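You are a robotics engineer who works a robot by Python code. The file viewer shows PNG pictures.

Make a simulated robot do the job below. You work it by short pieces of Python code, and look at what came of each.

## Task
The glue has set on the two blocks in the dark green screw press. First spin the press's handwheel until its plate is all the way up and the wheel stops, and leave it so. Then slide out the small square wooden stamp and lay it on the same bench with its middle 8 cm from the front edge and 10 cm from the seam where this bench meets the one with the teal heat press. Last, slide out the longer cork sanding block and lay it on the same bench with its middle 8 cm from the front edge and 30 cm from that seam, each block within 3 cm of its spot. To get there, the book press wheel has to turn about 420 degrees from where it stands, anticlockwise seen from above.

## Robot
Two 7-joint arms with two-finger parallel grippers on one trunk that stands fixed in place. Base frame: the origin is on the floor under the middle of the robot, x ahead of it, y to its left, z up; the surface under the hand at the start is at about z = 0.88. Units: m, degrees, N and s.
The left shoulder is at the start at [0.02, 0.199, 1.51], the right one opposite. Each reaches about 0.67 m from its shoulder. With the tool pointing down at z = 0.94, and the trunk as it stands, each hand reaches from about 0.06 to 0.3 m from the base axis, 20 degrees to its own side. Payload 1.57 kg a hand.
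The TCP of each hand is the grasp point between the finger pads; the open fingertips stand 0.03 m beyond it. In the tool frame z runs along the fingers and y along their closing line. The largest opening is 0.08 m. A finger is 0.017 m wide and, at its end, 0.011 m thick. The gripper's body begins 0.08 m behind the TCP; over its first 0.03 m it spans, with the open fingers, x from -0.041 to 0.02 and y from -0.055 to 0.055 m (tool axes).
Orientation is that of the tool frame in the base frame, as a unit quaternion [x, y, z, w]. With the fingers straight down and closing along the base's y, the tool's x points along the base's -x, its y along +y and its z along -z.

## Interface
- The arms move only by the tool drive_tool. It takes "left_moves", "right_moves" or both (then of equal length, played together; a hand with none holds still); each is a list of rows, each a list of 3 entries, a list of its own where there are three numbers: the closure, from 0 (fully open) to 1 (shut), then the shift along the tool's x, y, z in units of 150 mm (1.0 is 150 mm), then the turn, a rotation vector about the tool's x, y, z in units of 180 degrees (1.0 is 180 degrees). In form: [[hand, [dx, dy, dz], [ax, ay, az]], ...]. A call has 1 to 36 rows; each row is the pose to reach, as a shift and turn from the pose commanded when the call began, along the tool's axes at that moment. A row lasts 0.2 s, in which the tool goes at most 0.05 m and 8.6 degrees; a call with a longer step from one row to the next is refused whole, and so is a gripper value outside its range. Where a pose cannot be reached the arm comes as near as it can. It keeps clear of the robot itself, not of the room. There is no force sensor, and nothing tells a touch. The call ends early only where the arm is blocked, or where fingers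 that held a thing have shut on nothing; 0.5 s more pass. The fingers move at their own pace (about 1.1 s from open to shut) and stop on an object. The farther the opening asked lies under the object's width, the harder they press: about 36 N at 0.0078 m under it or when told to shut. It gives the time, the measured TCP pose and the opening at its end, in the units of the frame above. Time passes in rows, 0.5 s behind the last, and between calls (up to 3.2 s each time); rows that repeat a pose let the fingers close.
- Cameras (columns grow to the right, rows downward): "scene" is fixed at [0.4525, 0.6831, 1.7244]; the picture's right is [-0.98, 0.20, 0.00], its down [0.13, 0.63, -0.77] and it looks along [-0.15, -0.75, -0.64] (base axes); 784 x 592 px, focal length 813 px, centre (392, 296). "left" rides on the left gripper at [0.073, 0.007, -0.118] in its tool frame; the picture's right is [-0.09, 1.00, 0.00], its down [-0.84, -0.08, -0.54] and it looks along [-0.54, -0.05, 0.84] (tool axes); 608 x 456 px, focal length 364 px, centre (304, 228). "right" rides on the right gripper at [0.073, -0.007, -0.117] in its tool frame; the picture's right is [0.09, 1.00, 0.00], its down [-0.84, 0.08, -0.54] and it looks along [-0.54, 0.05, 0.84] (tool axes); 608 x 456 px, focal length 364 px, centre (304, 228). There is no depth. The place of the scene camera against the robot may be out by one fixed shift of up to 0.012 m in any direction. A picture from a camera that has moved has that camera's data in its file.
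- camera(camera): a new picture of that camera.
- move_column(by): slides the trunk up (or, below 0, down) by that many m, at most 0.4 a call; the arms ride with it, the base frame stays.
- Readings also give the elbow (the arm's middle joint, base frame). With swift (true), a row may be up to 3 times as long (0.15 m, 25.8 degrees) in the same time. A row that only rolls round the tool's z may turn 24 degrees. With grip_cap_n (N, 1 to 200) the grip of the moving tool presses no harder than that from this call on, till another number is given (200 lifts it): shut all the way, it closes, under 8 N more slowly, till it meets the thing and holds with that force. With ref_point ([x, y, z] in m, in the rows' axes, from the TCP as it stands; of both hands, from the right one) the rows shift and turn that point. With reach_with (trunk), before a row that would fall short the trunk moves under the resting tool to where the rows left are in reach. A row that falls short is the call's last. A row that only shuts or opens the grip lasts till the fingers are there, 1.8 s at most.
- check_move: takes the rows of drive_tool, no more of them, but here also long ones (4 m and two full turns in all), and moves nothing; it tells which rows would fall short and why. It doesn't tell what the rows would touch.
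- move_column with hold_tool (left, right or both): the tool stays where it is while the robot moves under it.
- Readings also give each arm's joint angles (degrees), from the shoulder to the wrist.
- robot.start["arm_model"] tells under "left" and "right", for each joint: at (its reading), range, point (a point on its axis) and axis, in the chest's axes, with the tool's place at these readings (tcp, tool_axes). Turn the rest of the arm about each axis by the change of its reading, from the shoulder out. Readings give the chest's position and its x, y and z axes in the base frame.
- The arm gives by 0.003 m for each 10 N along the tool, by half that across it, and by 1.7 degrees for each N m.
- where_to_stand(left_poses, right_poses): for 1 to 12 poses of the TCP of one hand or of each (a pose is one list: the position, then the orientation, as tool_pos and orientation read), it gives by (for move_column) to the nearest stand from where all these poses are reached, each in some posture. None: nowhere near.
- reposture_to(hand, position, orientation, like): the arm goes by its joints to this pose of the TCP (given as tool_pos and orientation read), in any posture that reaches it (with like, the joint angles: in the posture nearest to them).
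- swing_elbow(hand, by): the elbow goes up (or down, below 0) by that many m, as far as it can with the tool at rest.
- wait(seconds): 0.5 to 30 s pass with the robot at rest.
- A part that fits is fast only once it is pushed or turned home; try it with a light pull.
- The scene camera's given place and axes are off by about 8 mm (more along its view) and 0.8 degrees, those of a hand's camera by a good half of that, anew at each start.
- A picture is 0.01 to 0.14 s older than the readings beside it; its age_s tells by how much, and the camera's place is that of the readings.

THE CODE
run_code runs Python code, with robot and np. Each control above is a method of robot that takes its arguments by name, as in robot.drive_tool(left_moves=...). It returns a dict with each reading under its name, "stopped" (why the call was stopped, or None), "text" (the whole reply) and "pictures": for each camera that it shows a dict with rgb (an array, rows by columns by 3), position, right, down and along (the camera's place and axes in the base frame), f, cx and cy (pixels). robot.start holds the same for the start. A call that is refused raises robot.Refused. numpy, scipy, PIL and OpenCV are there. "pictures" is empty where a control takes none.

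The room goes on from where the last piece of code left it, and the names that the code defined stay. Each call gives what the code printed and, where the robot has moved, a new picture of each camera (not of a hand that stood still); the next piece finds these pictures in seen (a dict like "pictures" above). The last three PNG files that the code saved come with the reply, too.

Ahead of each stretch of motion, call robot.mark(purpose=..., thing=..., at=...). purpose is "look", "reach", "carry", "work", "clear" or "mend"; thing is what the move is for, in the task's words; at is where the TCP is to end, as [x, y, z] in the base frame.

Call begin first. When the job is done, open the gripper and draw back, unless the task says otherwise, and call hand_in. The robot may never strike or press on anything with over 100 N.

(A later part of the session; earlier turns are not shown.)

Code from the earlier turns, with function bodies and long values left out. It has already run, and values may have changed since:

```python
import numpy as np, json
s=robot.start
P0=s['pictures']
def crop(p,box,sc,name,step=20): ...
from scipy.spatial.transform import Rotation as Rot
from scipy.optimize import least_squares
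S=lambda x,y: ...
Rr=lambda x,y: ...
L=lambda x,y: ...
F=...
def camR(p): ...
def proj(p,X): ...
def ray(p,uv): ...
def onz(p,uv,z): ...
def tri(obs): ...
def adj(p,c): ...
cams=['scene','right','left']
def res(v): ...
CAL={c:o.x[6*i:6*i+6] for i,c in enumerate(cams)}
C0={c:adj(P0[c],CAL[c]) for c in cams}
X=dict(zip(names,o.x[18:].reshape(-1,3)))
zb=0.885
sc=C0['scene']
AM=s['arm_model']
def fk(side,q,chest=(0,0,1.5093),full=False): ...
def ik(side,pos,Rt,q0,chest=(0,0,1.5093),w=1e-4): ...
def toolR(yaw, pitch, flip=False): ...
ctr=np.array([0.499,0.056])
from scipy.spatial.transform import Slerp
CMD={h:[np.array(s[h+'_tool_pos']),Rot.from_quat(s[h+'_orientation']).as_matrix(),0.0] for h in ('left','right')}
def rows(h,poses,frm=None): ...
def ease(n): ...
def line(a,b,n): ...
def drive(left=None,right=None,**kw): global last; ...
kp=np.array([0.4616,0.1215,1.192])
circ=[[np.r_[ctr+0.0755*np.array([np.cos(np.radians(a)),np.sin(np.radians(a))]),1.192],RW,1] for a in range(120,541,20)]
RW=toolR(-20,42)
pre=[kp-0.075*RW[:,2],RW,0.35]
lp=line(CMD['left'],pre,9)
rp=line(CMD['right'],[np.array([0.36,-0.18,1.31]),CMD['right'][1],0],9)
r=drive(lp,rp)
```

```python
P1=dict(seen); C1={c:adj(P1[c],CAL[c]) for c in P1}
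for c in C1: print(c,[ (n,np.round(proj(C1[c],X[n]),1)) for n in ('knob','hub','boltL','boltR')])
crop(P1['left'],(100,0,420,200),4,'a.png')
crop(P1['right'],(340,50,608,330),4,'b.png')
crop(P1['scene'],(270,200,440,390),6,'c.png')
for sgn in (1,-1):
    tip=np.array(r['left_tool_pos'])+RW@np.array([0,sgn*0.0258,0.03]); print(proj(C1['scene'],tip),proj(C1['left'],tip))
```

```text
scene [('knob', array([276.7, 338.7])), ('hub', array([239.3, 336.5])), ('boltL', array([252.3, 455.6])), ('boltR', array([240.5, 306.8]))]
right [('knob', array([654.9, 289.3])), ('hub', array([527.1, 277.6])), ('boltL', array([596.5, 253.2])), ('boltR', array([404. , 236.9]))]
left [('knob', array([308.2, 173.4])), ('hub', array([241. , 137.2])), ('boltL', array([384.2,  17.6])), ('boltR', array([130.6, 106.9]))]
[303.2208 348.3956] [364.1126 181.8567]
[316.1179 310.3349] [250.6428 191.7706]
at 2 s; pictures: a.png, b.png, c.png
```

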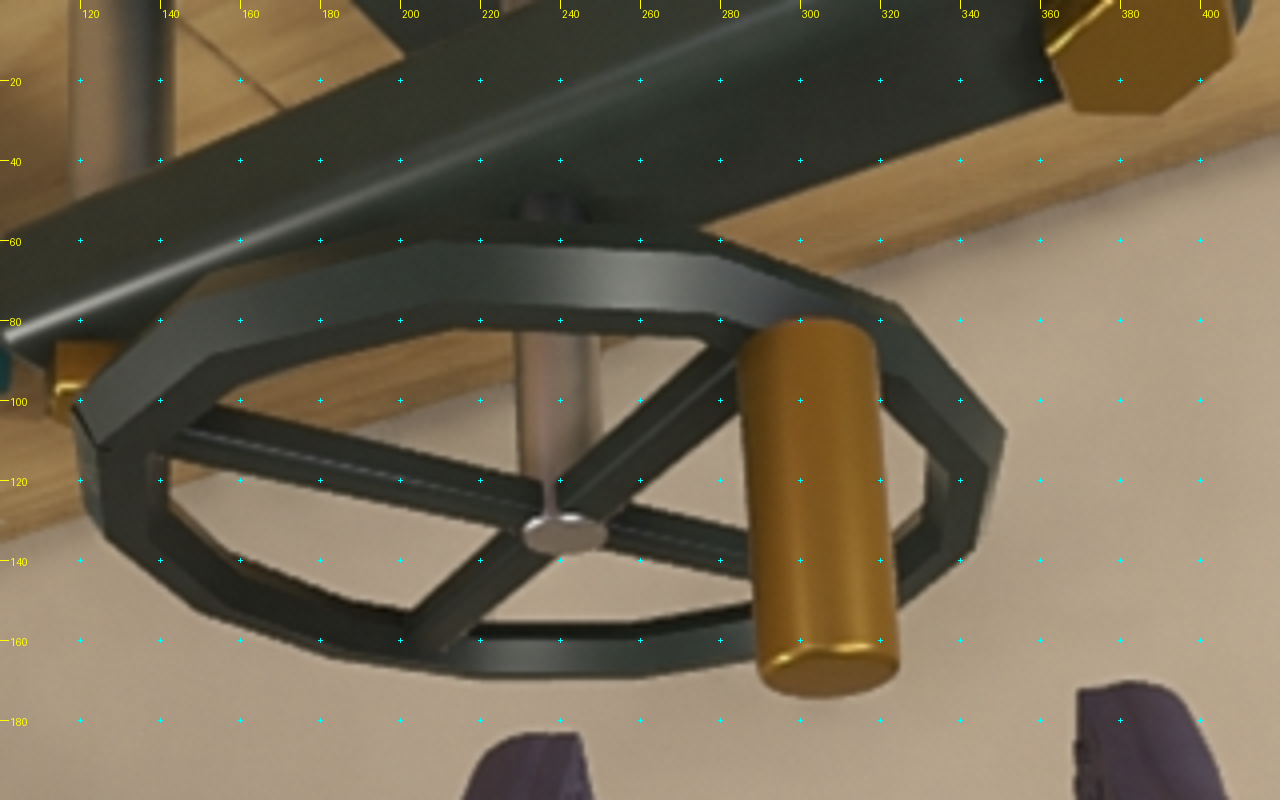

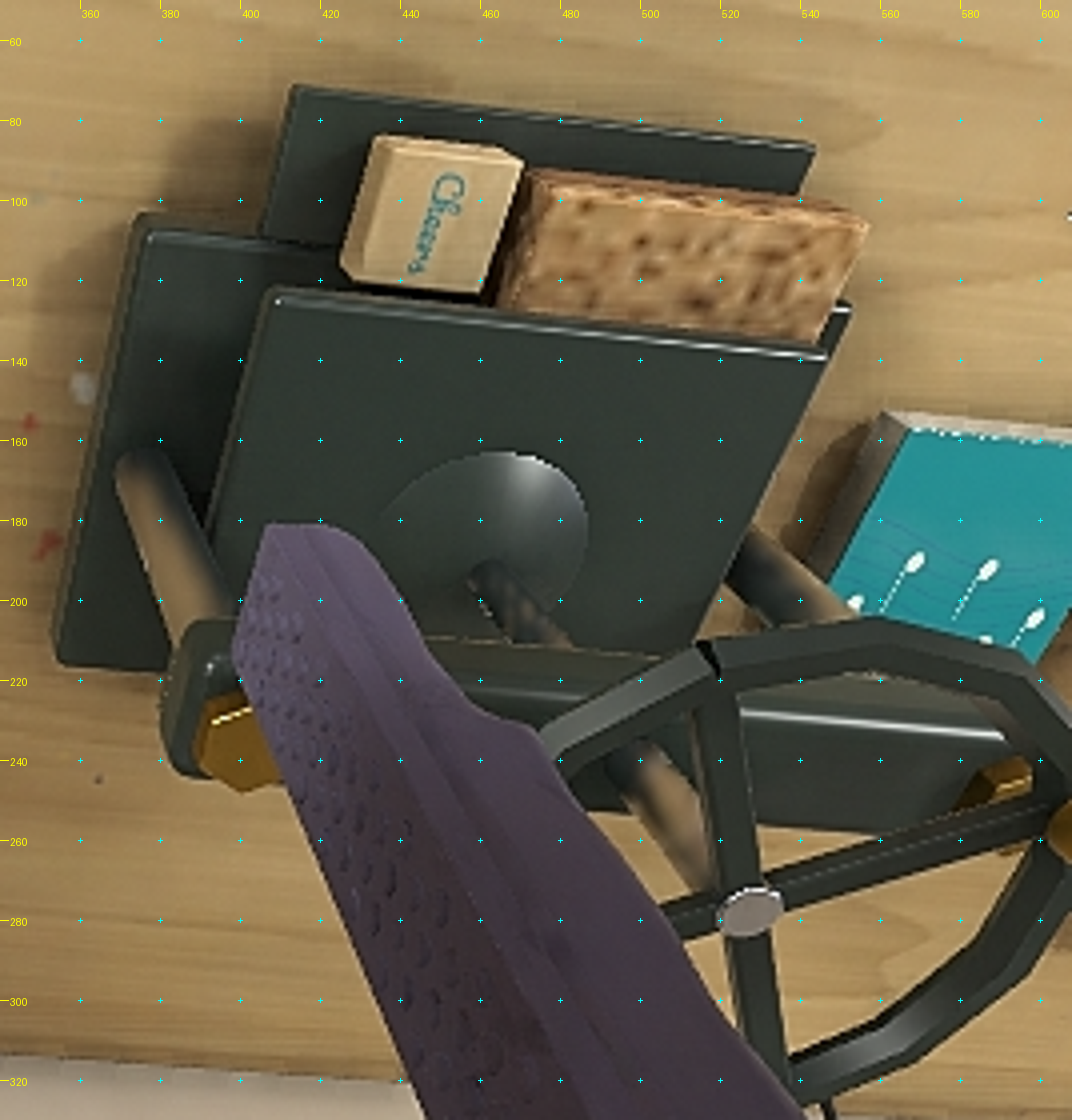

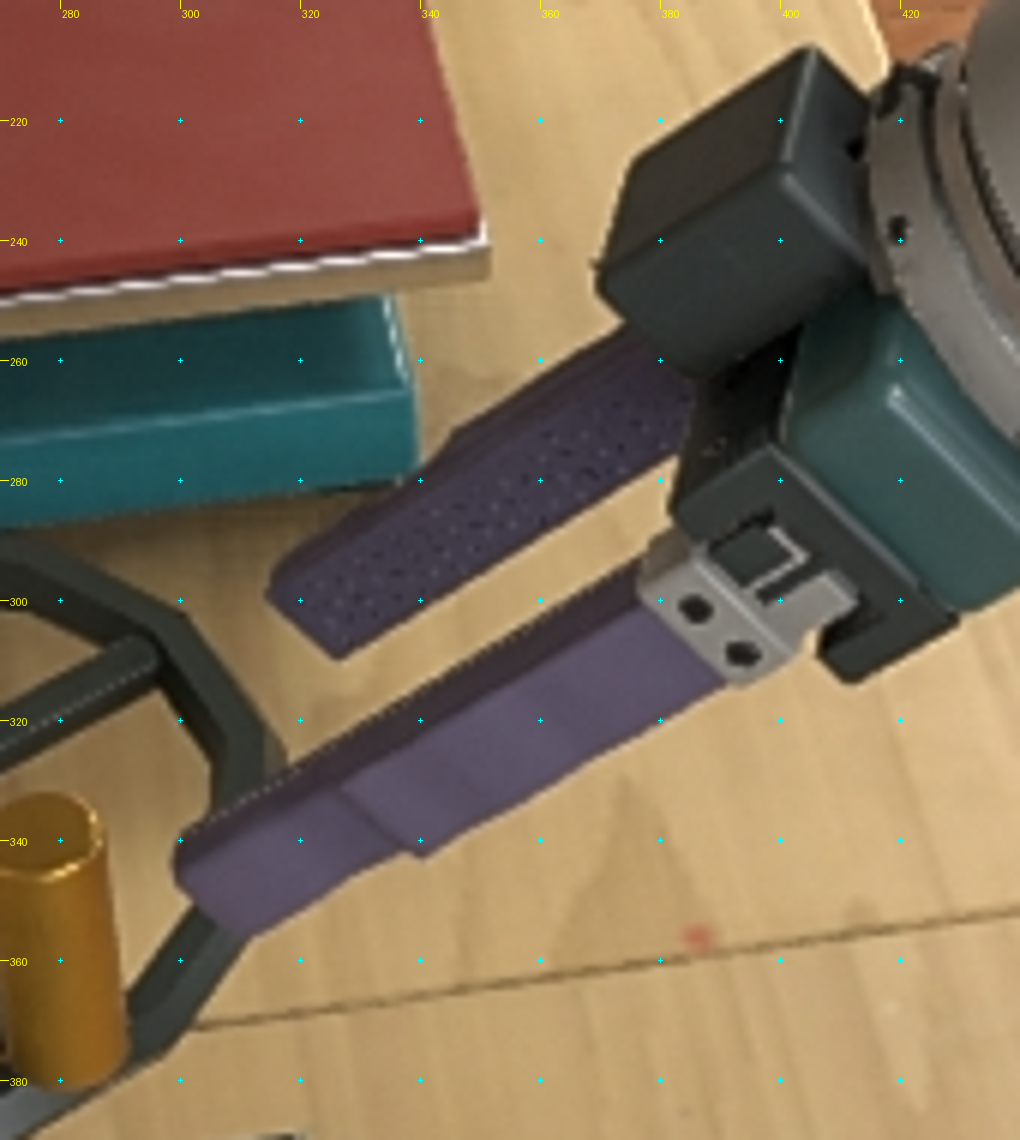

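```python
PICS={'scene':('scene',P0['scene']),'right':('right',P0['right']),'left':('left',P0['left']),'left1':('left',P1['left']),'right1':('right',P1['right'])}
L1=lambda x,y:(100+x/4,y/4); R1=lambda x,y:(340+x/4,50+y/4)
F['knob']['left1']=L1(829,672); F['hub']['left1']=L1(565,534); F['hub']['right1']=R1(751,911)
F['boltL']['left1']=L1(1141,55)
for n,uv in dict(trayR=(293,90),trayL=(815,148),plateR=(274,296),plateL=(827,356),baseL=(851,309),baseR=(147,234),stampFR=(383,151),stampFL=(522,163),corkFL=(868,227),corkFR=(541,185),dark=(98,779)).items(): F[n]['right1']=R1(*uv)
names=list(F)
Rm=Rot.from_quat(r['left_orientation']).as_matrix()
TIPS=[('scene',np.array(r['left_tool_pos']),Rm,-0.0258,(320.3,304.8)),('left1',np.array(r['left_tool_pos']),Rm,0.0258,(369,189)),('left1',np.array(r['left_tool_pos']),Rm,-0.0258,(247.7,199))]
def res(v):
    cal={c:v[6*i:6*i+6] for i,c in enumerate(cams)}
    C={k:adj(p,cal[c]) for k,(c,p) in PICS.items()}
    Xs=v[19:].reshape(-1,3); r=[]
    for n,x in zip(names,Xs):
        for c,uv in F[n].items(): r+=list((proj(C[c],x)-uv)/0.8)
    for c,p,R,y,uv in TIPS: r+=list((proj(C[c],p+R@np.array([0,y,v[18]]))-uv)/1.5)
    r+=list(v[0:3]/0.008)+list(v[3:6]/np.radians(0.6))
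    for i in (6,12): r+=list(v[i:i+3]/0.003)+list(v[i+3:i+6]/np.radians(0.3))
    return np.array(r)
o=least_squares(res,np.r_[np.concatenate([CAL[c] for c in cams]),0.025,np.array([X[n] for n in names]).ravel()])
CAL={c:o.x[6*i:6*i+6] for i,c in enumerate(cams)}
C={k:adj(p,CAL[c]) for k,(c,p) in PICS.items()}
print(CAL,o.cost,o.x[18])
X=dict(zip(names,o.x[19:].reshape(-1,3)))
for n in names: print(n,X[n],[np.round(proj(C[c],X[n])-uv,1).tolist() for c,uv in F[n].items()])
d=X['knob']-X['hub'];print(np.hypot(*d[:2]),np.degrees(np.arctan2(d[1],d[0])))
```

```text
{'scene': array([-0.0085,  0.0011, -0.0007, -0.008 , -0.0041,  0.0068]), 'right': array([-0.0005, -0.0005,  0.0003, -0.0024,  0.001 , -0.0036]), 'left': array([-0.0005, -0.0014,  0.003 ,  0.0066, -0.0015,  0.0055])} 13.780928886102368 0.023085731158479415
knob [0.4623 0.1208 1.2023] [[-0.2, -0.2], [-0.2, -0.4], [0.1, -0.1], [0.2, 0.1]]
hub [0.4998 0.0557 1.1521] [[-0.2, 0.2], [0.3, 0.1], [-0.4, 0.2], [0.1, -0.1]]
boltR [ 0.4991 -0.0563  1.0966] [[-0.0, -0.0], [0.0, -0.0]]
boltL [0.5004 0.1672 1.0979] [[0.1, -0.2], [0.3, 0.3], [-0.1, -0.1]]
trayR [ 0.3606 -0.0338  0.9096] [[-0.2, -0.4], [-0.4, 0.1], [0.5, -0.4], [0.2, -0.0]]
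trayL [0.362  0.1458 0.91  ] [[0.0, -0.2], [0.2, -0.1], [0.3, -0.0], [-0.3, 0.1]]
plateR [ 0.4162 -0.0383  0.9559] [[0.5, -0.2], [0.2, 0.3], [0.3, -0.2], [-0.4, 0.3]]
plateL [0.4177 0.1489 0.9574] [[-0.1, -0.1], [0.3, 0.1], [0.0, -0.3], [-0.3, 0.1]]
baseL [0.4133 0.1837 0.9102] [[0.3, 0.6], [0.4, 0.3], [-1.2, 0.3], [0.0, -0.1]]
baseR [ 0.4122 -0.0727  0.9087] [[0.1, 0.3], [-0.0, -0.7], [-0.2, 0.3]]
stampFR [ 0.3721 -0.0074  0.9329] [[-0.5, -0.2], [0.1, -0.3], [0.2, 0.2], [0.0, -0.4]]
stampFL [0.3719 0.038  0.9346] [[0.2, 0.4], [0.1, 0.5], [-0.7, -0.5], [-0.1, 0.3]]
corkFL [0.3792 0.155  0.9404] [[-0.4, -0.0], [0.1, -0.3], [-0.0, 0.1], [0.0, -0.1]]
corkFR [0.3784 0.0457 0.9373] [[-0.5, 0.2], [0.1, -1.2], [-0.1, -0.3], [-0.0, 1.0]]
teal [ 0.6058 -0.1031  0.8818] [[0.2, 0.1], [-0.1, 0.2]]
red1 [ 0.307  -0.1599  0.8757] [[0.1, 0.0], [-0.0, 0.1]]
dark [ 0.6639 -0.0391  0.8814] [[0.3, 0.0], [-0.1, -0.2], [0.3, 0.3], [-0.1, 0.3]]
red2 [0.3301 0.2523 0.8837] [[0.0, -0.0], [0.0, 0.0]]
paint [0.3803 0.2648 0.8857] [[0.0, -0.2], [0.0, 0.2]]
bookL [0.4583 0.3362 0.9014] [[0.1, -0.4], [0.0, 0.4]]
0.07514939562501255 119.93962728640655
at 2 s; pictures: none, as the robot has not moved
```

```python
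ctr=X['hub'][:2].copy(); RAD=0.075
def wp(a,dz=0): 
    return np.r_[ctr+RAD*np.array([np.cos(np.radians(a)),np.sin(np.radians(a))]),1.184+dz]-0.005*RW[:,2]
g=[wp(120),RW,0.5]
robot.mark(purpose='reach',thing="the press's handwheel knob",at=g[0].tolist())
r=drive(line(CMD['left'],g,5)+[[g[0],RW,1.0]],grip_cap_n=20)
```

```text
time: 5.2
left_tool_pos: [0.4583, 0.122, 1.1887]
left_orientation: [0.16, 0.899, -0.072, 0.401]
left_opening: 0.0198
left_joint angles: [49.6, 41.7, -78.2, 97.1, 19.3, -43.1, 56.3]
left_elbow: [0.1737, 0.3392, 1.3881]
right_tool_pos: [0.3597, -0.1803, 1.3103]
right_orientation: [0.0, 1.0, 0.001, -0.001]
right_opening: 0.0802
right_joint angles: [79.2, 42.2, -72.6, 98.5, 83.4, -101.2, 54.5]
right_elbow: [0.2108, -0.341, 1.4813]
left joints allow a turn about the tool's z of: [300.0, -200.0]
trunk travel left (down, up): [-0.885, 0.355]
chest position: [-0.0002, 0.0005, 1.5092]
chest axes: [[1.0, 0.0, 0.0], [0.0, 1.0, 0.0], [0.0, 0.0, 1.0]]
left err [-0.0005  0.0001  0.0014] [-0.0922 -0.0624 -0.2122]
at 5 s; pictures: scene, left
```

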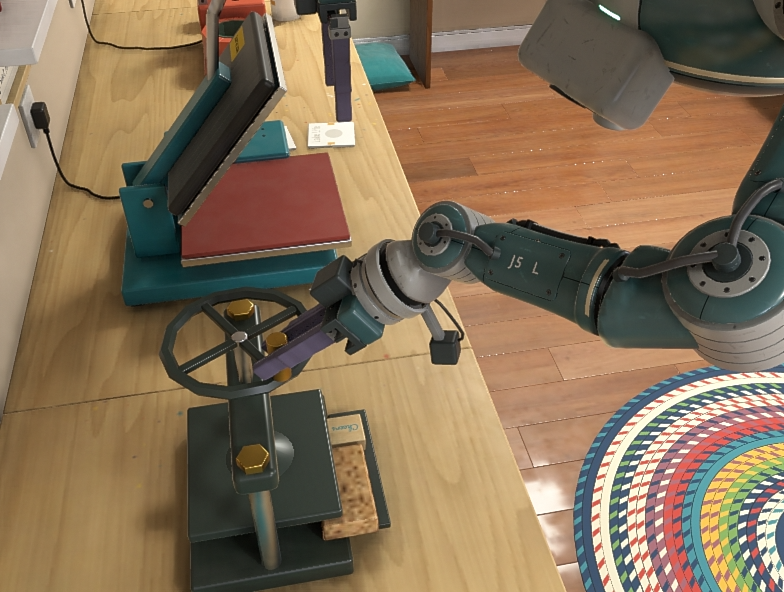

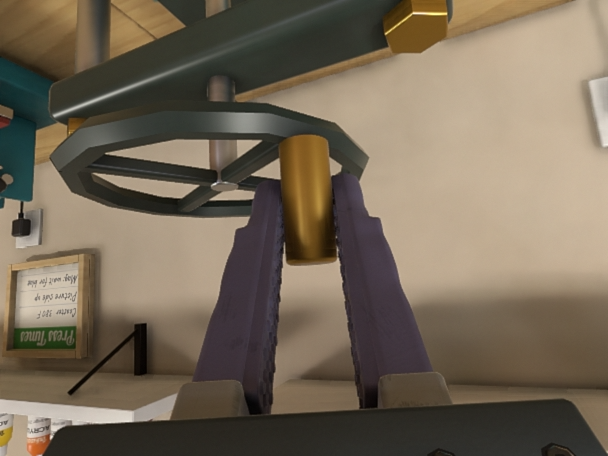

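```python
P2=dict(seen)
pitch=0.02
angs=120+90*ease(11)
path=[[wp(a,pitch*(a-120)/360),RW,1.0] for a in angs]
robot.mark(purpose='work',thing="the press's handwheel",at=path[-1][0].tolist())
r=drive(path)
```

```text
time: 7.8
left_tool_pos: [0.4308, 0.0216, 1.1896]
left_orientation: [0.155, 0.902, -0.068, 0.396]
left_opening: 0.0197
left_joint angles: [47.3, 24.2, -78.6, 97.4, 9.7, -60.2, 63.0]
left_elbow: [0.1901, 0.2727, 1.3583]
right_tool_pos: [0.3592, -0.1799, 1.3099]
right_orientation: [0.0, 1.0, 0.001, -0.001]
right_opening: 0.0802
right_joint angles: [79.1, 42.2, -72.6, 98.5, 83.4, -101.1, 54.5]
right_elbow: [0.2101, -0.3439, 1.481]
left joints allow a turn about the tool's z of: [300.0, -170.0]
trunk travel left (down, up): [-0.885, 0.355]
chest position: [0.0001, 0.0002, 1.5108]
chest axes: [[1.0, 0.0, -0.0009], [0.0, 1.0, 0.0006], [0.0009, -0.0006, 1.0]]
left err [-0.0006  0.0022 -0.0027] [0.206  0.5588 0.5012]
at 8 s; pictures: scene, left
```

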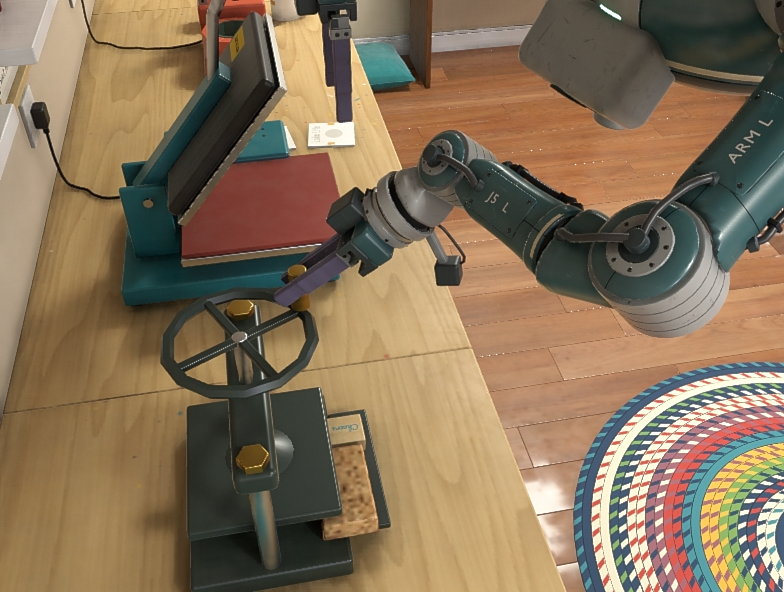

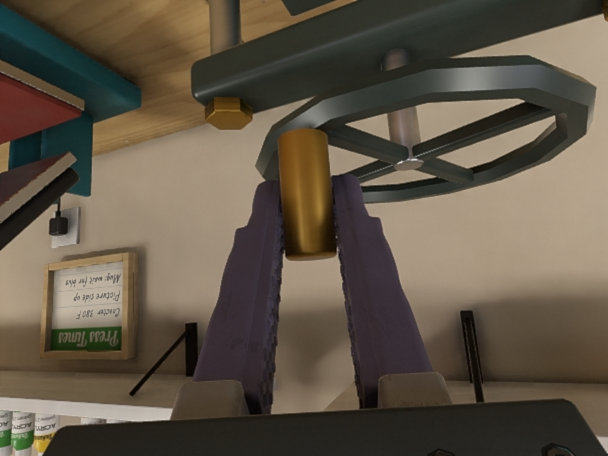

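```python
P3=dict(seen)
crop(P3['scene'],(150,255,410,592),4,'a.png')
crop(P2['scene'],(150,255,410,592),4,'b.png')
print(proj(C['scene'],X['plateL']+[0,0,0.01])-proj(C['scene'],X['plateL']))
for a in (205,210): print(proj(C['scene'],np.r_[ctr+RAD*np.array([np.cos(np.radians(a)),np.sin(np.radians(a))]),1.2023]))
```

```text
[-0.4398 -5.3486]
[297.7192 270.9261]
[294.178  267.8579]
at 8 s; pictures: a.png, b.png
```

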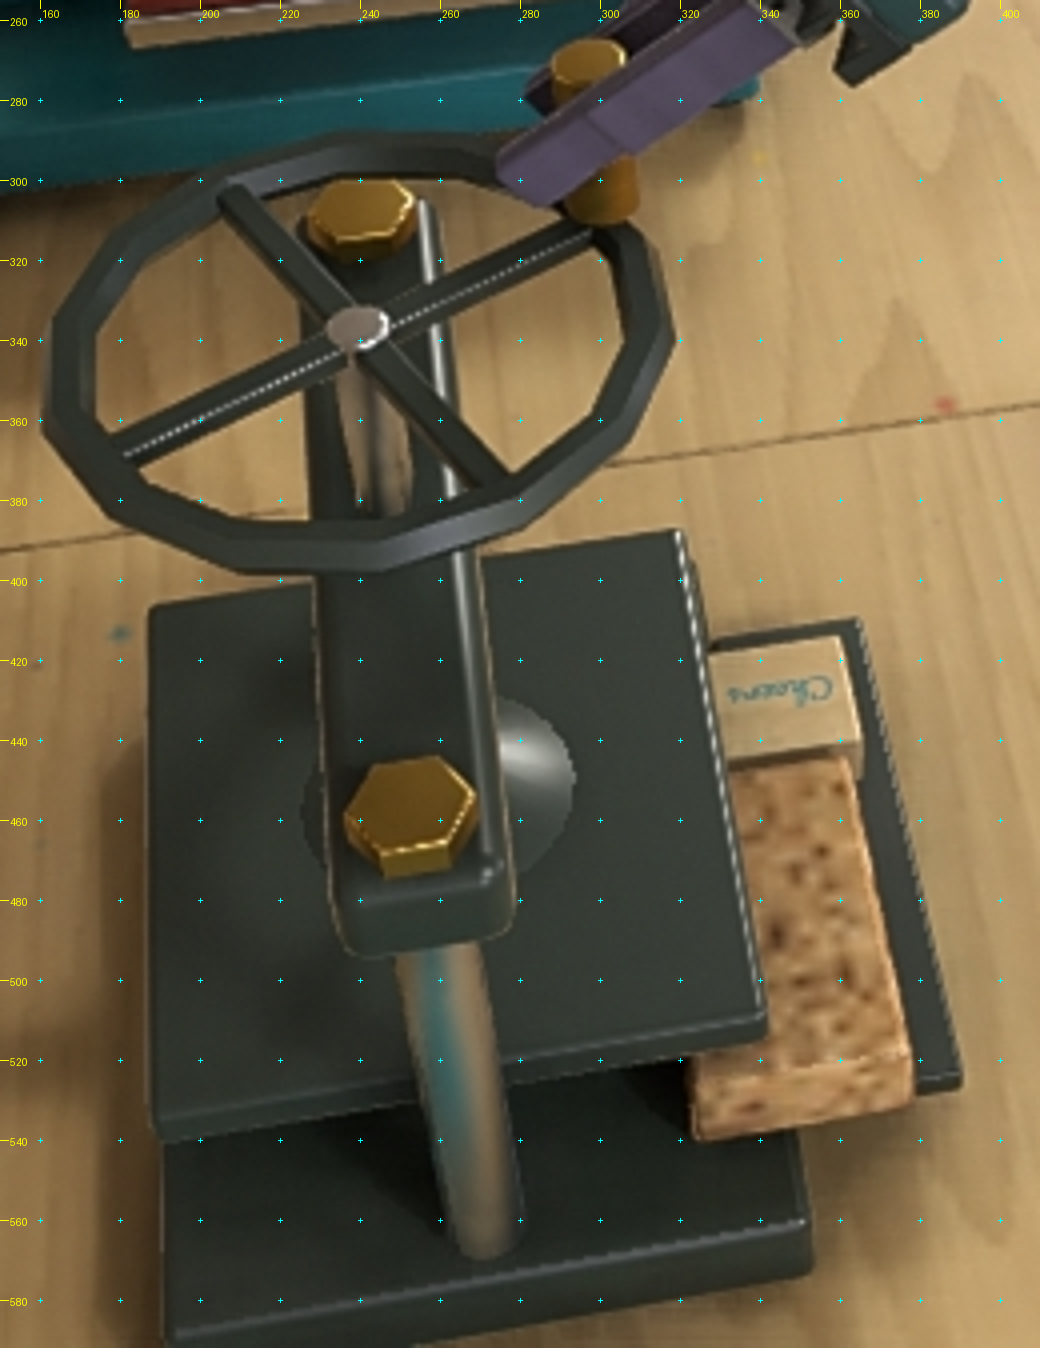

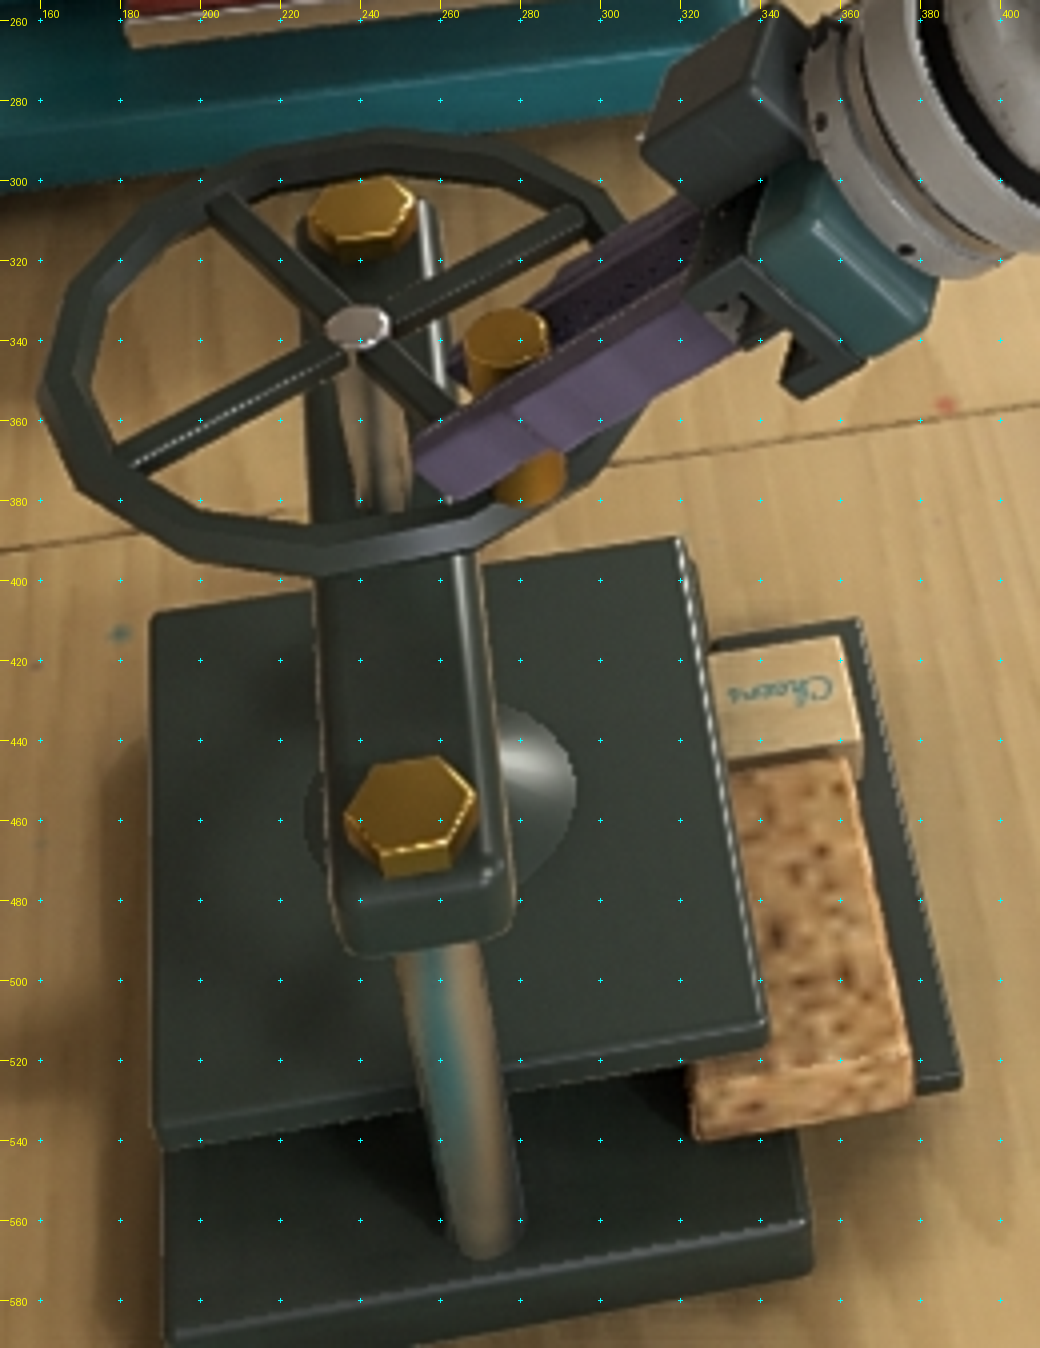

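```python
angs=210+(535-210)*ease(33)
path=[[wp(a,0.002),RW,1.0] for a in angs]
robot.mark(purpose='work',thing="the press's handwheel",at=path[-1][0].tolist())
r=drive(path)
```

```text
time: 14.8
left_tool_pos: [0.42, 0.0675, 1.19]
left_orientation: [0.153, 0.9, -0.068, 0.402]
left_opening: 0.0197
left_joint angles: [40.8, 33.8, -72.1, 105.8, 9.4, -58.3, 58.4]
left_elbow: [0.1648, 0.3092, 1.3524]
right_tool_pos: [0.3602, -0.1793, 1.3101]
right_orientation: [0.0, 1.0, 0.001, -0.001]
right_opening: 0.0802
right_joint angles: [79.3, 42.1, -72.5, 98.5, 83.5, -101.2, 54.5]
right_elbow: [0.2115, -0.3404, 1.4819]
left joints allow a turn about the tool's z of: [300.0, -180.0]
trunk travel left (down, up): [-0.885, 0.355]
chest position: [0.0005, 0.0006, 1.5084]
chest axes: [[1.0, 0.0, -0.0007], [0.0, 1.0, 0.001], [0.0007, -0.001, 1.0]]
left err [-0.0016  0.004   0.0007] [-0.0112 -0.1356  0.7195]
at 15 s; pictures: scene, left
```

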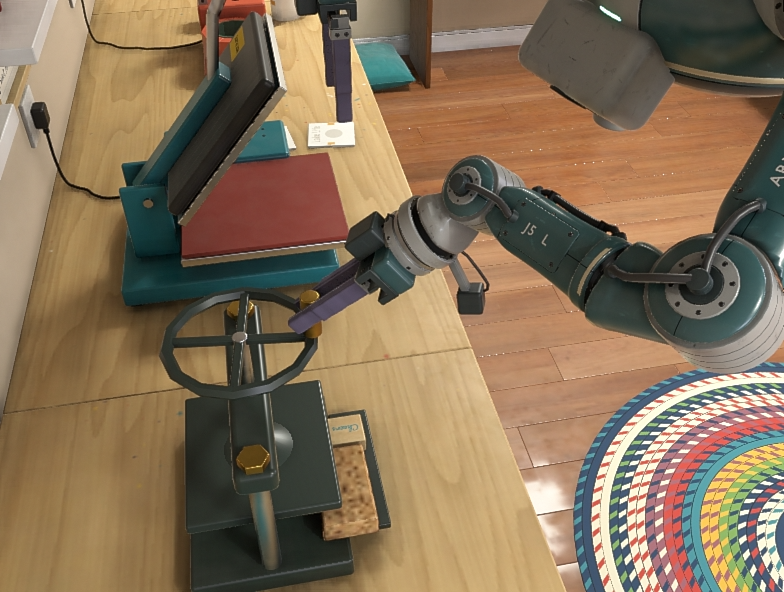

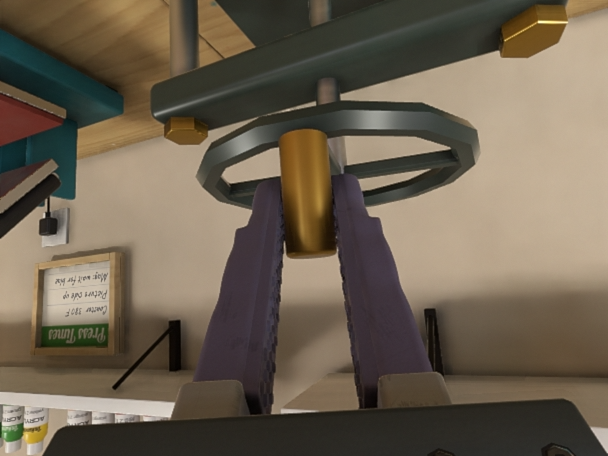

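```python
from scipy.ndimage import map_coordinates
def wheel_angle(pic):
    c=adj(pic,CAL['scene']); im=pic['rgb'].astype(float)[...,0]
    best=[]
    A=np.arange(0,90,0.25)
    for a in A:
        pts=[]
        for k in range(4):
            u=np.array([np.cos(np.radians(a+90*k)),np.sin(np.radians(a+90*k))]);v=np.array([-u[1],u[0]])
            if abs(u[0])<0.6: continue
            for rr in np.linspace(0.035,0.062,10):
                for w in np.linspace(-0.005,0.005,7): pts.append(np.r_[ctr+rr*u+w*v,1.1465])
        uv=proj(c,np.array(pts)); best.append(map_coordinates(im,[uv[:,1]-.5,uv[:,0]-.5],order=1).mean())
    return A[np.argmin(best)]
P4=dict(seen)
print([wheel_angle(p['scene']) for p in (P0,P2,P3,P4)])
path=[[wp(a,0.002),RW,1.0] for a in (538,541,544,546)]
robot.mark(purpose='work',thing="the press's handwheel",at=path[-1][0].tolist())
r=drive(path)
print(wheel_angle(robot.camera(camera='scene')['pictures']['scene']))
```

```text
[np.float64(29.25), np.float64(29.25), np.float64(26.5), np.float64(82.0)]
time: 15.9
left_tool_pos: [0.421, 0.0574, 1.1906]
left_orientation: [0.153, 0.901, -0.066, 0.401]
left_opening: 0.0198
left_joint angles: [40.8, 31.3, -72.1, 104.6, 8.5, -59.6, 58.6]
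left_elbow: [0.1687, 0.3014, 1.3462]
right_tool_pos: [0.3597, -0.1787, 1.3111]
right_orientation: [0.0, 1.0, 0.002, -0.001]
right_opening: 0.0802
right_joint angles: [79.2, 42.1, -72.5, 98.5, 83.5, -101.2, 54.5]
right_elbow: [0.2115, -0.3404, 1.4819]
left joints allow a turn about the tool's z of: [300.0, -170.0]
trunk travel left (down, up): [-0.885, 0.355]
chest position: [0.0006, 0.001, 1.5085]
chest axes: [[1.0, 0.0, -0.0006], [0.0, 1.0, 0.0021], [0.0006, -0.0021, 1.0]]
left err [-0.0007  0.0083  0.0013] [ 0.2213 -0.023   0.8211]
89.75
at 16 s; pictures: scene, left
```

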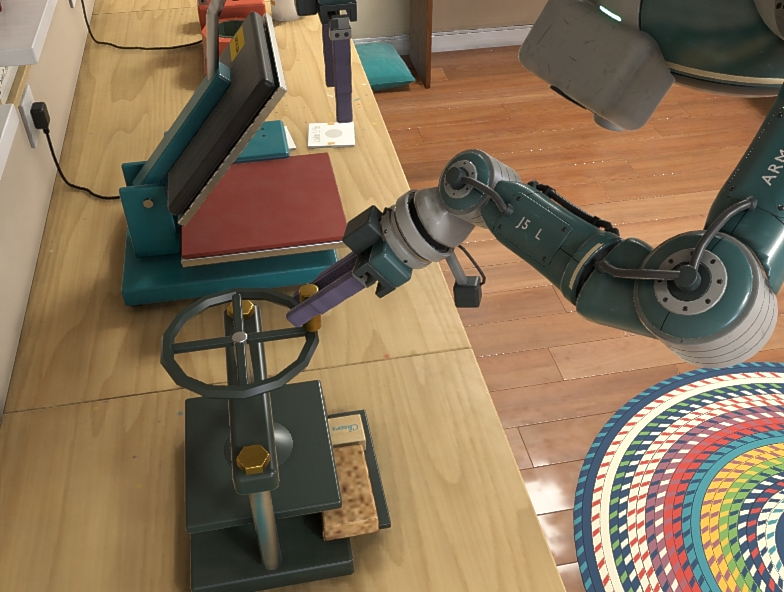

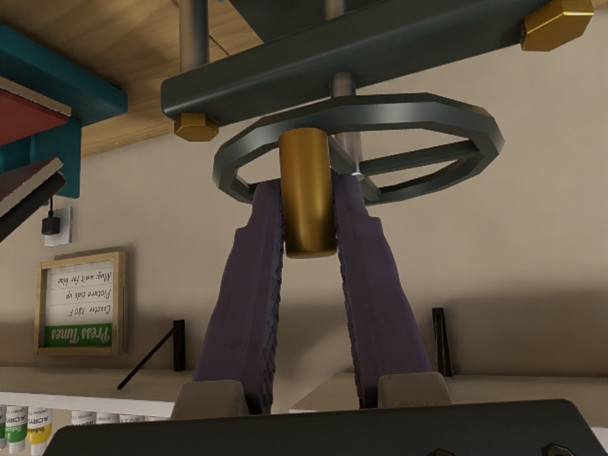

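```python
P5=dict(seen)
def wheel_angle(pic,A=np.arange(70,110,0.25)):
    c=adj(pic,CAL['scene']); im=pic['rgb'].astype(float)[...,0]
    best=[]
    for a in A:
        pts=[]
        for k in range(4):
            u=np.array([np.cos(np.radians(a+90*k)),np.sin(np.radians(a+90*k))]);v=np.array([-u[1],u[0]])
            if abs(u[0])<0.6: continue
            for rr in np.linspace(0.03,0.06,10):
                for w in np.linspace(-0.005,0.005,7): pts.append(np.r_[ctr+rr*u+w*v,1.1465])
        uv=proj(c,np.array(pts)); best.append(map_coordinates(im,[uv[:,1]-.5,uv[:,0]-.5],order=1).mean())
    return A[np.argmin(best)]
print(wheel_angle(P5['scene']))
r=drive([[wp(548,0.002),RW,1.0]])
print(wheel_angle(robot.camera(camera='scene')['pictures']['scene']))
```

```text
89.75
time: 16.5
left_tool_pos: [0.421, 0.0573, 1.1906]
left_orientation: [0.151, 0.901, -0.064, 0.401]
left_opening: 0.0198
left_joint angles: [40.8, 31.0, -72.1, 104.5, 8.4, -60.0, 58.6]
left_elbow: [0.1696, 0.3011, 1.351]
right_tool_pos: [0.3596, -0.1783, 1.3109]
right_orientation: [0.0, 1.0, 0.002, -0.001]
right_opening: 0.0802
right_joint angles: [79.2, 42.1, -72.5, 98.5, 83.5, -101.2, 54.5]
right_elbow: [0.2115, -0.3404, 1.4819]
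left joints allow a turn about the tool's z of: [300.0, -170.0]
trunk travel left (down, up): [-0.885, 0.355]
chest position: [-0.0009, 0.0001, 1.5094]
chest axes: [[1.0, 0.0, -0.0008], [0.0, 1.0, 0.0028], [0.0008, -0.0028, 1.0]]
left err [-0.0011  0.0108  0.0013] [ 0.3358 -0.0431  1.1196]
89.5
at 16 s; pictures: scene
```

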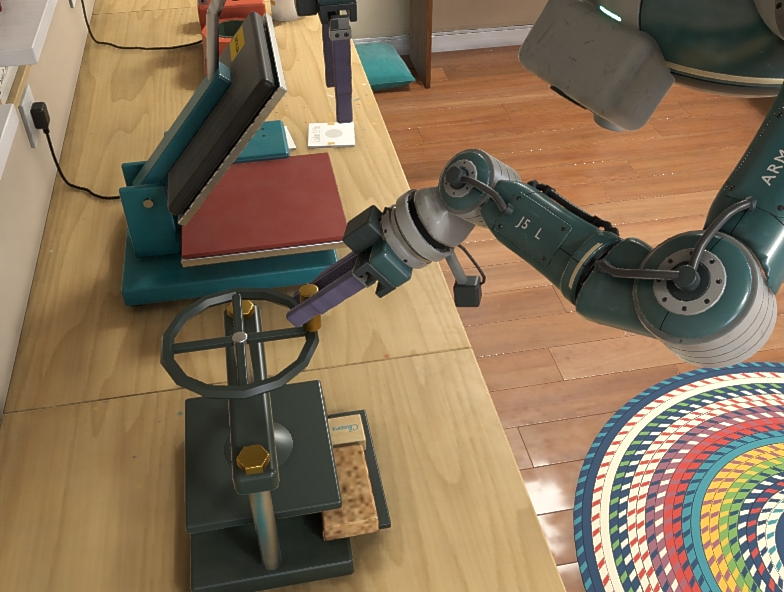

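```python
P6=dict(seen)
crop(P6['scene'],(290,365,410,560),7,'a.png',10)
def intool(cam,p,R):
    q=dict(cam); q['position']=R.T@(cam['position']-p)
    for k in ('right','down','along'): q[k]=R.T@cam[k]
    return q
sc=C['scene']
t0=intool(sc,np.array(s['left_tool_pos']),Rot.from_quat(s['left_orientation']).as_matrix())
t1=intool(sc,TIPS[0][1],TIPS[0][2])
c1=lambda x,y:(270+x/6,200+y/6)
bx=tri([(t0,(298.5,166)),(t1,c1(599,285))]);print('box corner',bx,proj(t0,bx),proj(t1,bx))
def ony(p,uv,y,ax=1):
    d=ray(p,uv); return p['position']+d*(y-p['position'][ax])/d[ax]
print(ony(t1,c1(787,172),bx[1]),ony(t1,c1(635,160),bx[0],0),ony(t1,c1(808,47),bx[0],0))
print('finger inner face',[ony(t1,c1(*uv),-0.0258) for uv in ((266,597),(338,660),(675,458),(600,385))])
print('finger outer face',[ony(t0,uv,0.051) for uv in ((368,340),(397,338),(367,303),(399,300))])
rp=robot.camera(camera='right')['pictures']['right']; P6['right']=rp
crop(rp,(340,50,608,330),4,'b.png')
```

```text
box corner [-0.0381  0.0106 -0.083 ] [298.4685 164.2017] [368.8754 248.2818]
[-0.0371  0.0106 -0.1175] [-0.0381 -0.0187 -0.0842] [-0.0381 -0.018  -0.1168]
finger inner face [array([-0.0086, -0.0258,  0.0237]), array([ 0.0072, -0.0258,  0.0236]), array([ 0.0082, -0.0258, -0.0477]), array([-0.0085, -0.0258, -0.0479])]
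finger outer face [array([-0.0086,  0.051 ,  0.0218]), array([0.0097, 0.051 , 0.0237]), array([-0.0083,  0.051 , -0.0083]), array([ 0.0111,  0.051 , -0.0072])]
at 16 s; pictures: a.png, b.png
```

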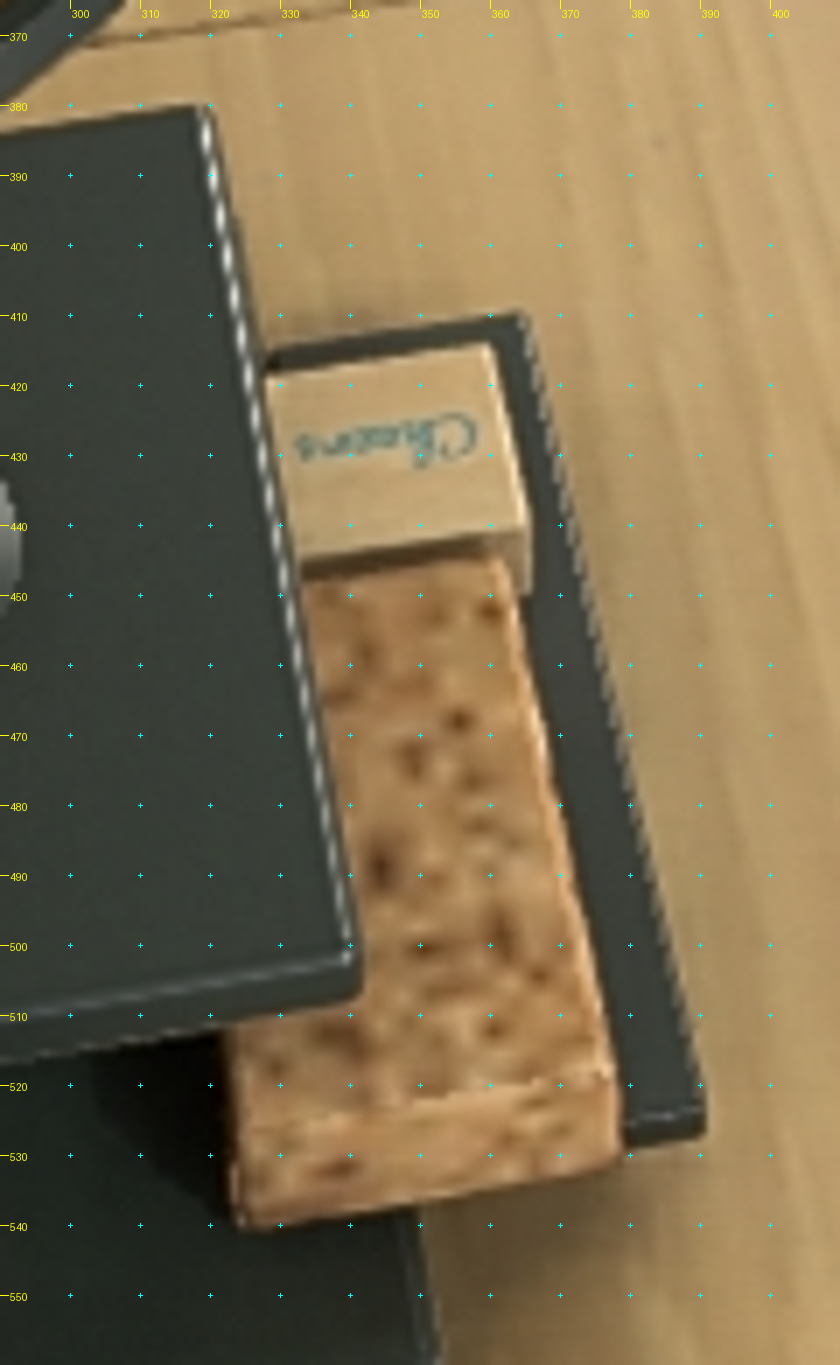

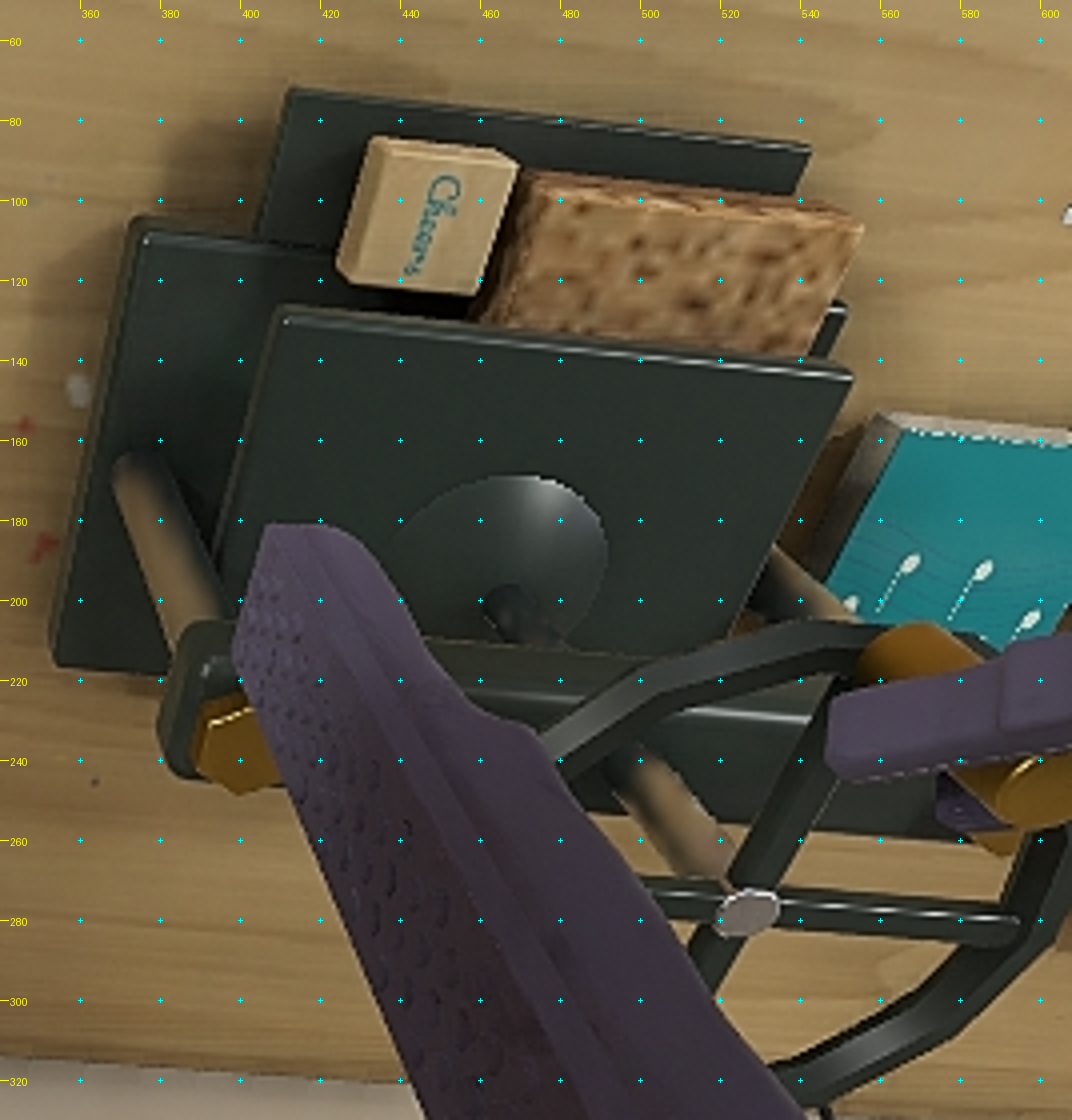

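```python
c7=lambda x,y:(290+x/7,365+y/7)
cr=adj(rp,CAL['right'])
print('plate top L',tri([(sc,c7(349,958)),(cr,R1(852,377))]),'R',tri([(sc,c7(203,110)),(cr,R1(283,317))]))
print('plate bottom',ony(sc,c7(355,998),0.150),'top',ony(sc,c7(349,958),0.150))
print('stamp',[onz(cr,R1(*uv),0.934) for uv in ((380,152),(518,164),(475,296),(350,283))])
print('stamp sc',[onz(sc,c7(*uv),0.934) for uv in ((490,343),(528,522))])
print('cork',[onz(sc,c7(*uv),0.94) for uv in ((503,558),(610,1075),(228,1130))],[onz(sc,c7(*uv),0.91) for uv in ((620,1163),(238,1230))])
for nm,uv in dict(seam_front=(471.5,348),edge1=(565,591),seam_mid=(330,367)).items(): print(nm,onz(sc,uv,0.881))
print(onz(C['right1'],(333,1),0.881),onz(C['left'],(12,1),0.881))
def iks(side,p,R,cz,n=40,seed=0):
    rng=np.random.default_rng(seed); lo,hi=np.array(AM[side]['range']).T; out=[]
    for i in range(n):
        q,e=ik(side,p,R,rng.uniform(lo,hi),(0,0,cz))
        if e<1e-3: out.append((q,fk(side,q,(0,0,cz),True)[2][3]))
    return out
for cz in (1.30,1.22):
  for side,p,R in (('right',np.array([0.393,-0.01,0.932]),toolR(90,22,True)),('right',np.array([0.262,-0.075,0.903]),toolR(90,22,True)),('left',np.array([0.408,0.135,0.932]),toolR(-90,25,True))):
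    q,e=ik(side,p,R,np.array([30,40,-50,70,0,-70,-60.]),(0,0,cz)); print(cz,side,np.round(q),round(e,4),fk(side,q,(0,0,cz),True)[2][[3,5]].ravel())
    o_=iks(side,p,R,cz,12)
    for q,el in o_: print('    ',np.round(q),el)
```

```text
plate top L [0.4175 0.1503 0.9752] R [ 0.4163 -0.0366  0.9738]
plate bottom [0.418  0.15   0.9645] top [0.4185 0.15   0.9752]
stamp [array([ 0.371, -0.006,  0.934]), array([0.3703, 0.0397, 0.934 ]), array([0.4135, 0.0398, 0.934 ]), array([ 0.4133, -0.0038,  0.934 ])]
stamp sc [array([ 0.371 , -0.0063,  0.934 ]), array([0.3714, 0.0363, 0.934 ])]
cork [array([0.3777, 0.0482, 0.94  ]), array([0.3787, 0.1556, 0.94  ]), array([0.4402, 0.1533, 0.94  ])] [array([0.377 , 0.1523, 0.91  ]), array([0.4403, 0.1521, 0.91  ])]
seam_front [ 0.1813 -0.146   0.881 ]
edge1 [0.184  0.2512 0.881 ]
seam_mid [ 0.3925 -0.1498  0.881 ]
[ 0.2912 -0.1492  0.881 ] [ 0.2894 -0.152   0.881 ]
1.3 right [  49.    6.  -62.   13.  -47.   71. -121.] 0.0064 [ 0.21   -0.2013  1.1524  0.3855 -0.2036  1.016 ]
1.3 right [  29.   43.  -76.   70.  -32.   50. -125.] 0.0 [ 0.1193 -0.3436  1.1354  0.2619 -0.2697  0.9817]
     [ 65.  -9. 147.  71. -70. -95.   2.] [ 0.2279 -0.1771  1.1809]
     [   3.   15.   -5.   71.  -95.   84. -106.] [ 0.0583 -0.2601  1.0705]
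     [   3.   16.   -7.   71.  -93.   83. -106.] [ 0.0586 -0.2637  1.0715]
     [  16.   38.  -50.   70.  -55.   58. -114.] [ 0.0917 -0.3299  1.1114]
     [  45.  -23.  105.   71.  -30. -115.   20.] [ 0.1795 -0.1299  1.1336]
     [ 26.  42. -70.  70. 143. -51.  58.] [ 0.1131 -0.3417  1.1302]
     [  22.   41.  -62.   70.  -44.   53. -118.] [ 0.1047 -0.3383  1.1231]
1.3 left [  51.   20.  -58.   13.  -52.   81. -123.] 0.0218 [0.2089 0.2601 1.1639 0.3833 0.3166 1.0383]
1.22 right [  57.   28.  -82.   58.  -33.   54. -102.] 0.0 [ 0.2089 -0.2898  1.1019  0.3929 -0.2047  1.0106]
     [ 84. -15. 147.  58. -71. -90.  33.] [ 0.2508 -0.15    1.1725]
     [  33.    5.   -8.   58. -103.   86.  -88.] [ 0.1722 -0.217   1.0345]
     [  33.    5.   -8.   58. -103.   86.  -88.] [ 0.1722 -0.2169  1.0345]
     [ 43.  23. -51.  58. -64.  64. -91.] [ 0.189  -0.2739  1.066 ]
     [ 47.  25. -59.  58. 124. -61.  87.] [ 0.1938 -0.2799  1.0747]
     [ 51.  27. -68.  58. -47.  58. -96.] [ 0.1998 -0.2855  1.0856]
1.22 right [  35.   57.  -76.   96.  -37.   42. -108.] 0.0 [ 0.1128 -0.3852  1.0993  0.2619 -0.2697  0.9817]
     [  83.  -14.  147.   96.  -75. -101.   -4.] [ 0.251  -0.1531  1.1706]
     [ -1.  27. -11.  96. -86.  79. -85.] [ 0.0436 -0.3046  1.0051]
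     [ -1.  27. -11.  96. -86.  79. -85.] [ 0.0436 -0.3046  1.0051]
     [  23.   54.  -59.   96.  -49.   47. -100.] [ 0.095  -0.3793  1.0795]
     [  76.  -23.  134.   96.  -64. -113.    1.] [ 0.2362 -0.123   1.1467]
     [ 36.  57. -77.  96. 145. -41.  71.] [ 0.1145 -0.3855  1.101 ]
     [  26.   55.  -62.   96.  -46.   46. -102.] [ 0.0989 -0.381   1.0839]
1.22 left [  60.   33.  -79.   35.  -32.   78. -111.] 0.0 [0.2077 0.3073 1.1154 0.408  0.3253 1.0208]
     [ 77.   6. 141.  35. -78. -98.  41.] [0.2452 0.2393 1.1452]
     [  45.   14.    9.   35. -115.  102. -104.] [0.2025 0.2612 1.076 ]
     [  45.   16.    5.   35. -110.  100. -104.] [0.2014 0.2649 1.0763]
     [  49.   28.  -39.   35.  -68.   87. -104.] [0.1996 0.2949 1.0917]
     [  62.   -1.   88.   35.  159.  111. -128.] [0.2323 0.2216 1.1089]
     [  55.   32.  -65.   35.  -45.   81. -108.] [0.204  0.3047 1.1066]
at 16 s; pictures: none, as the robot has not moved
```

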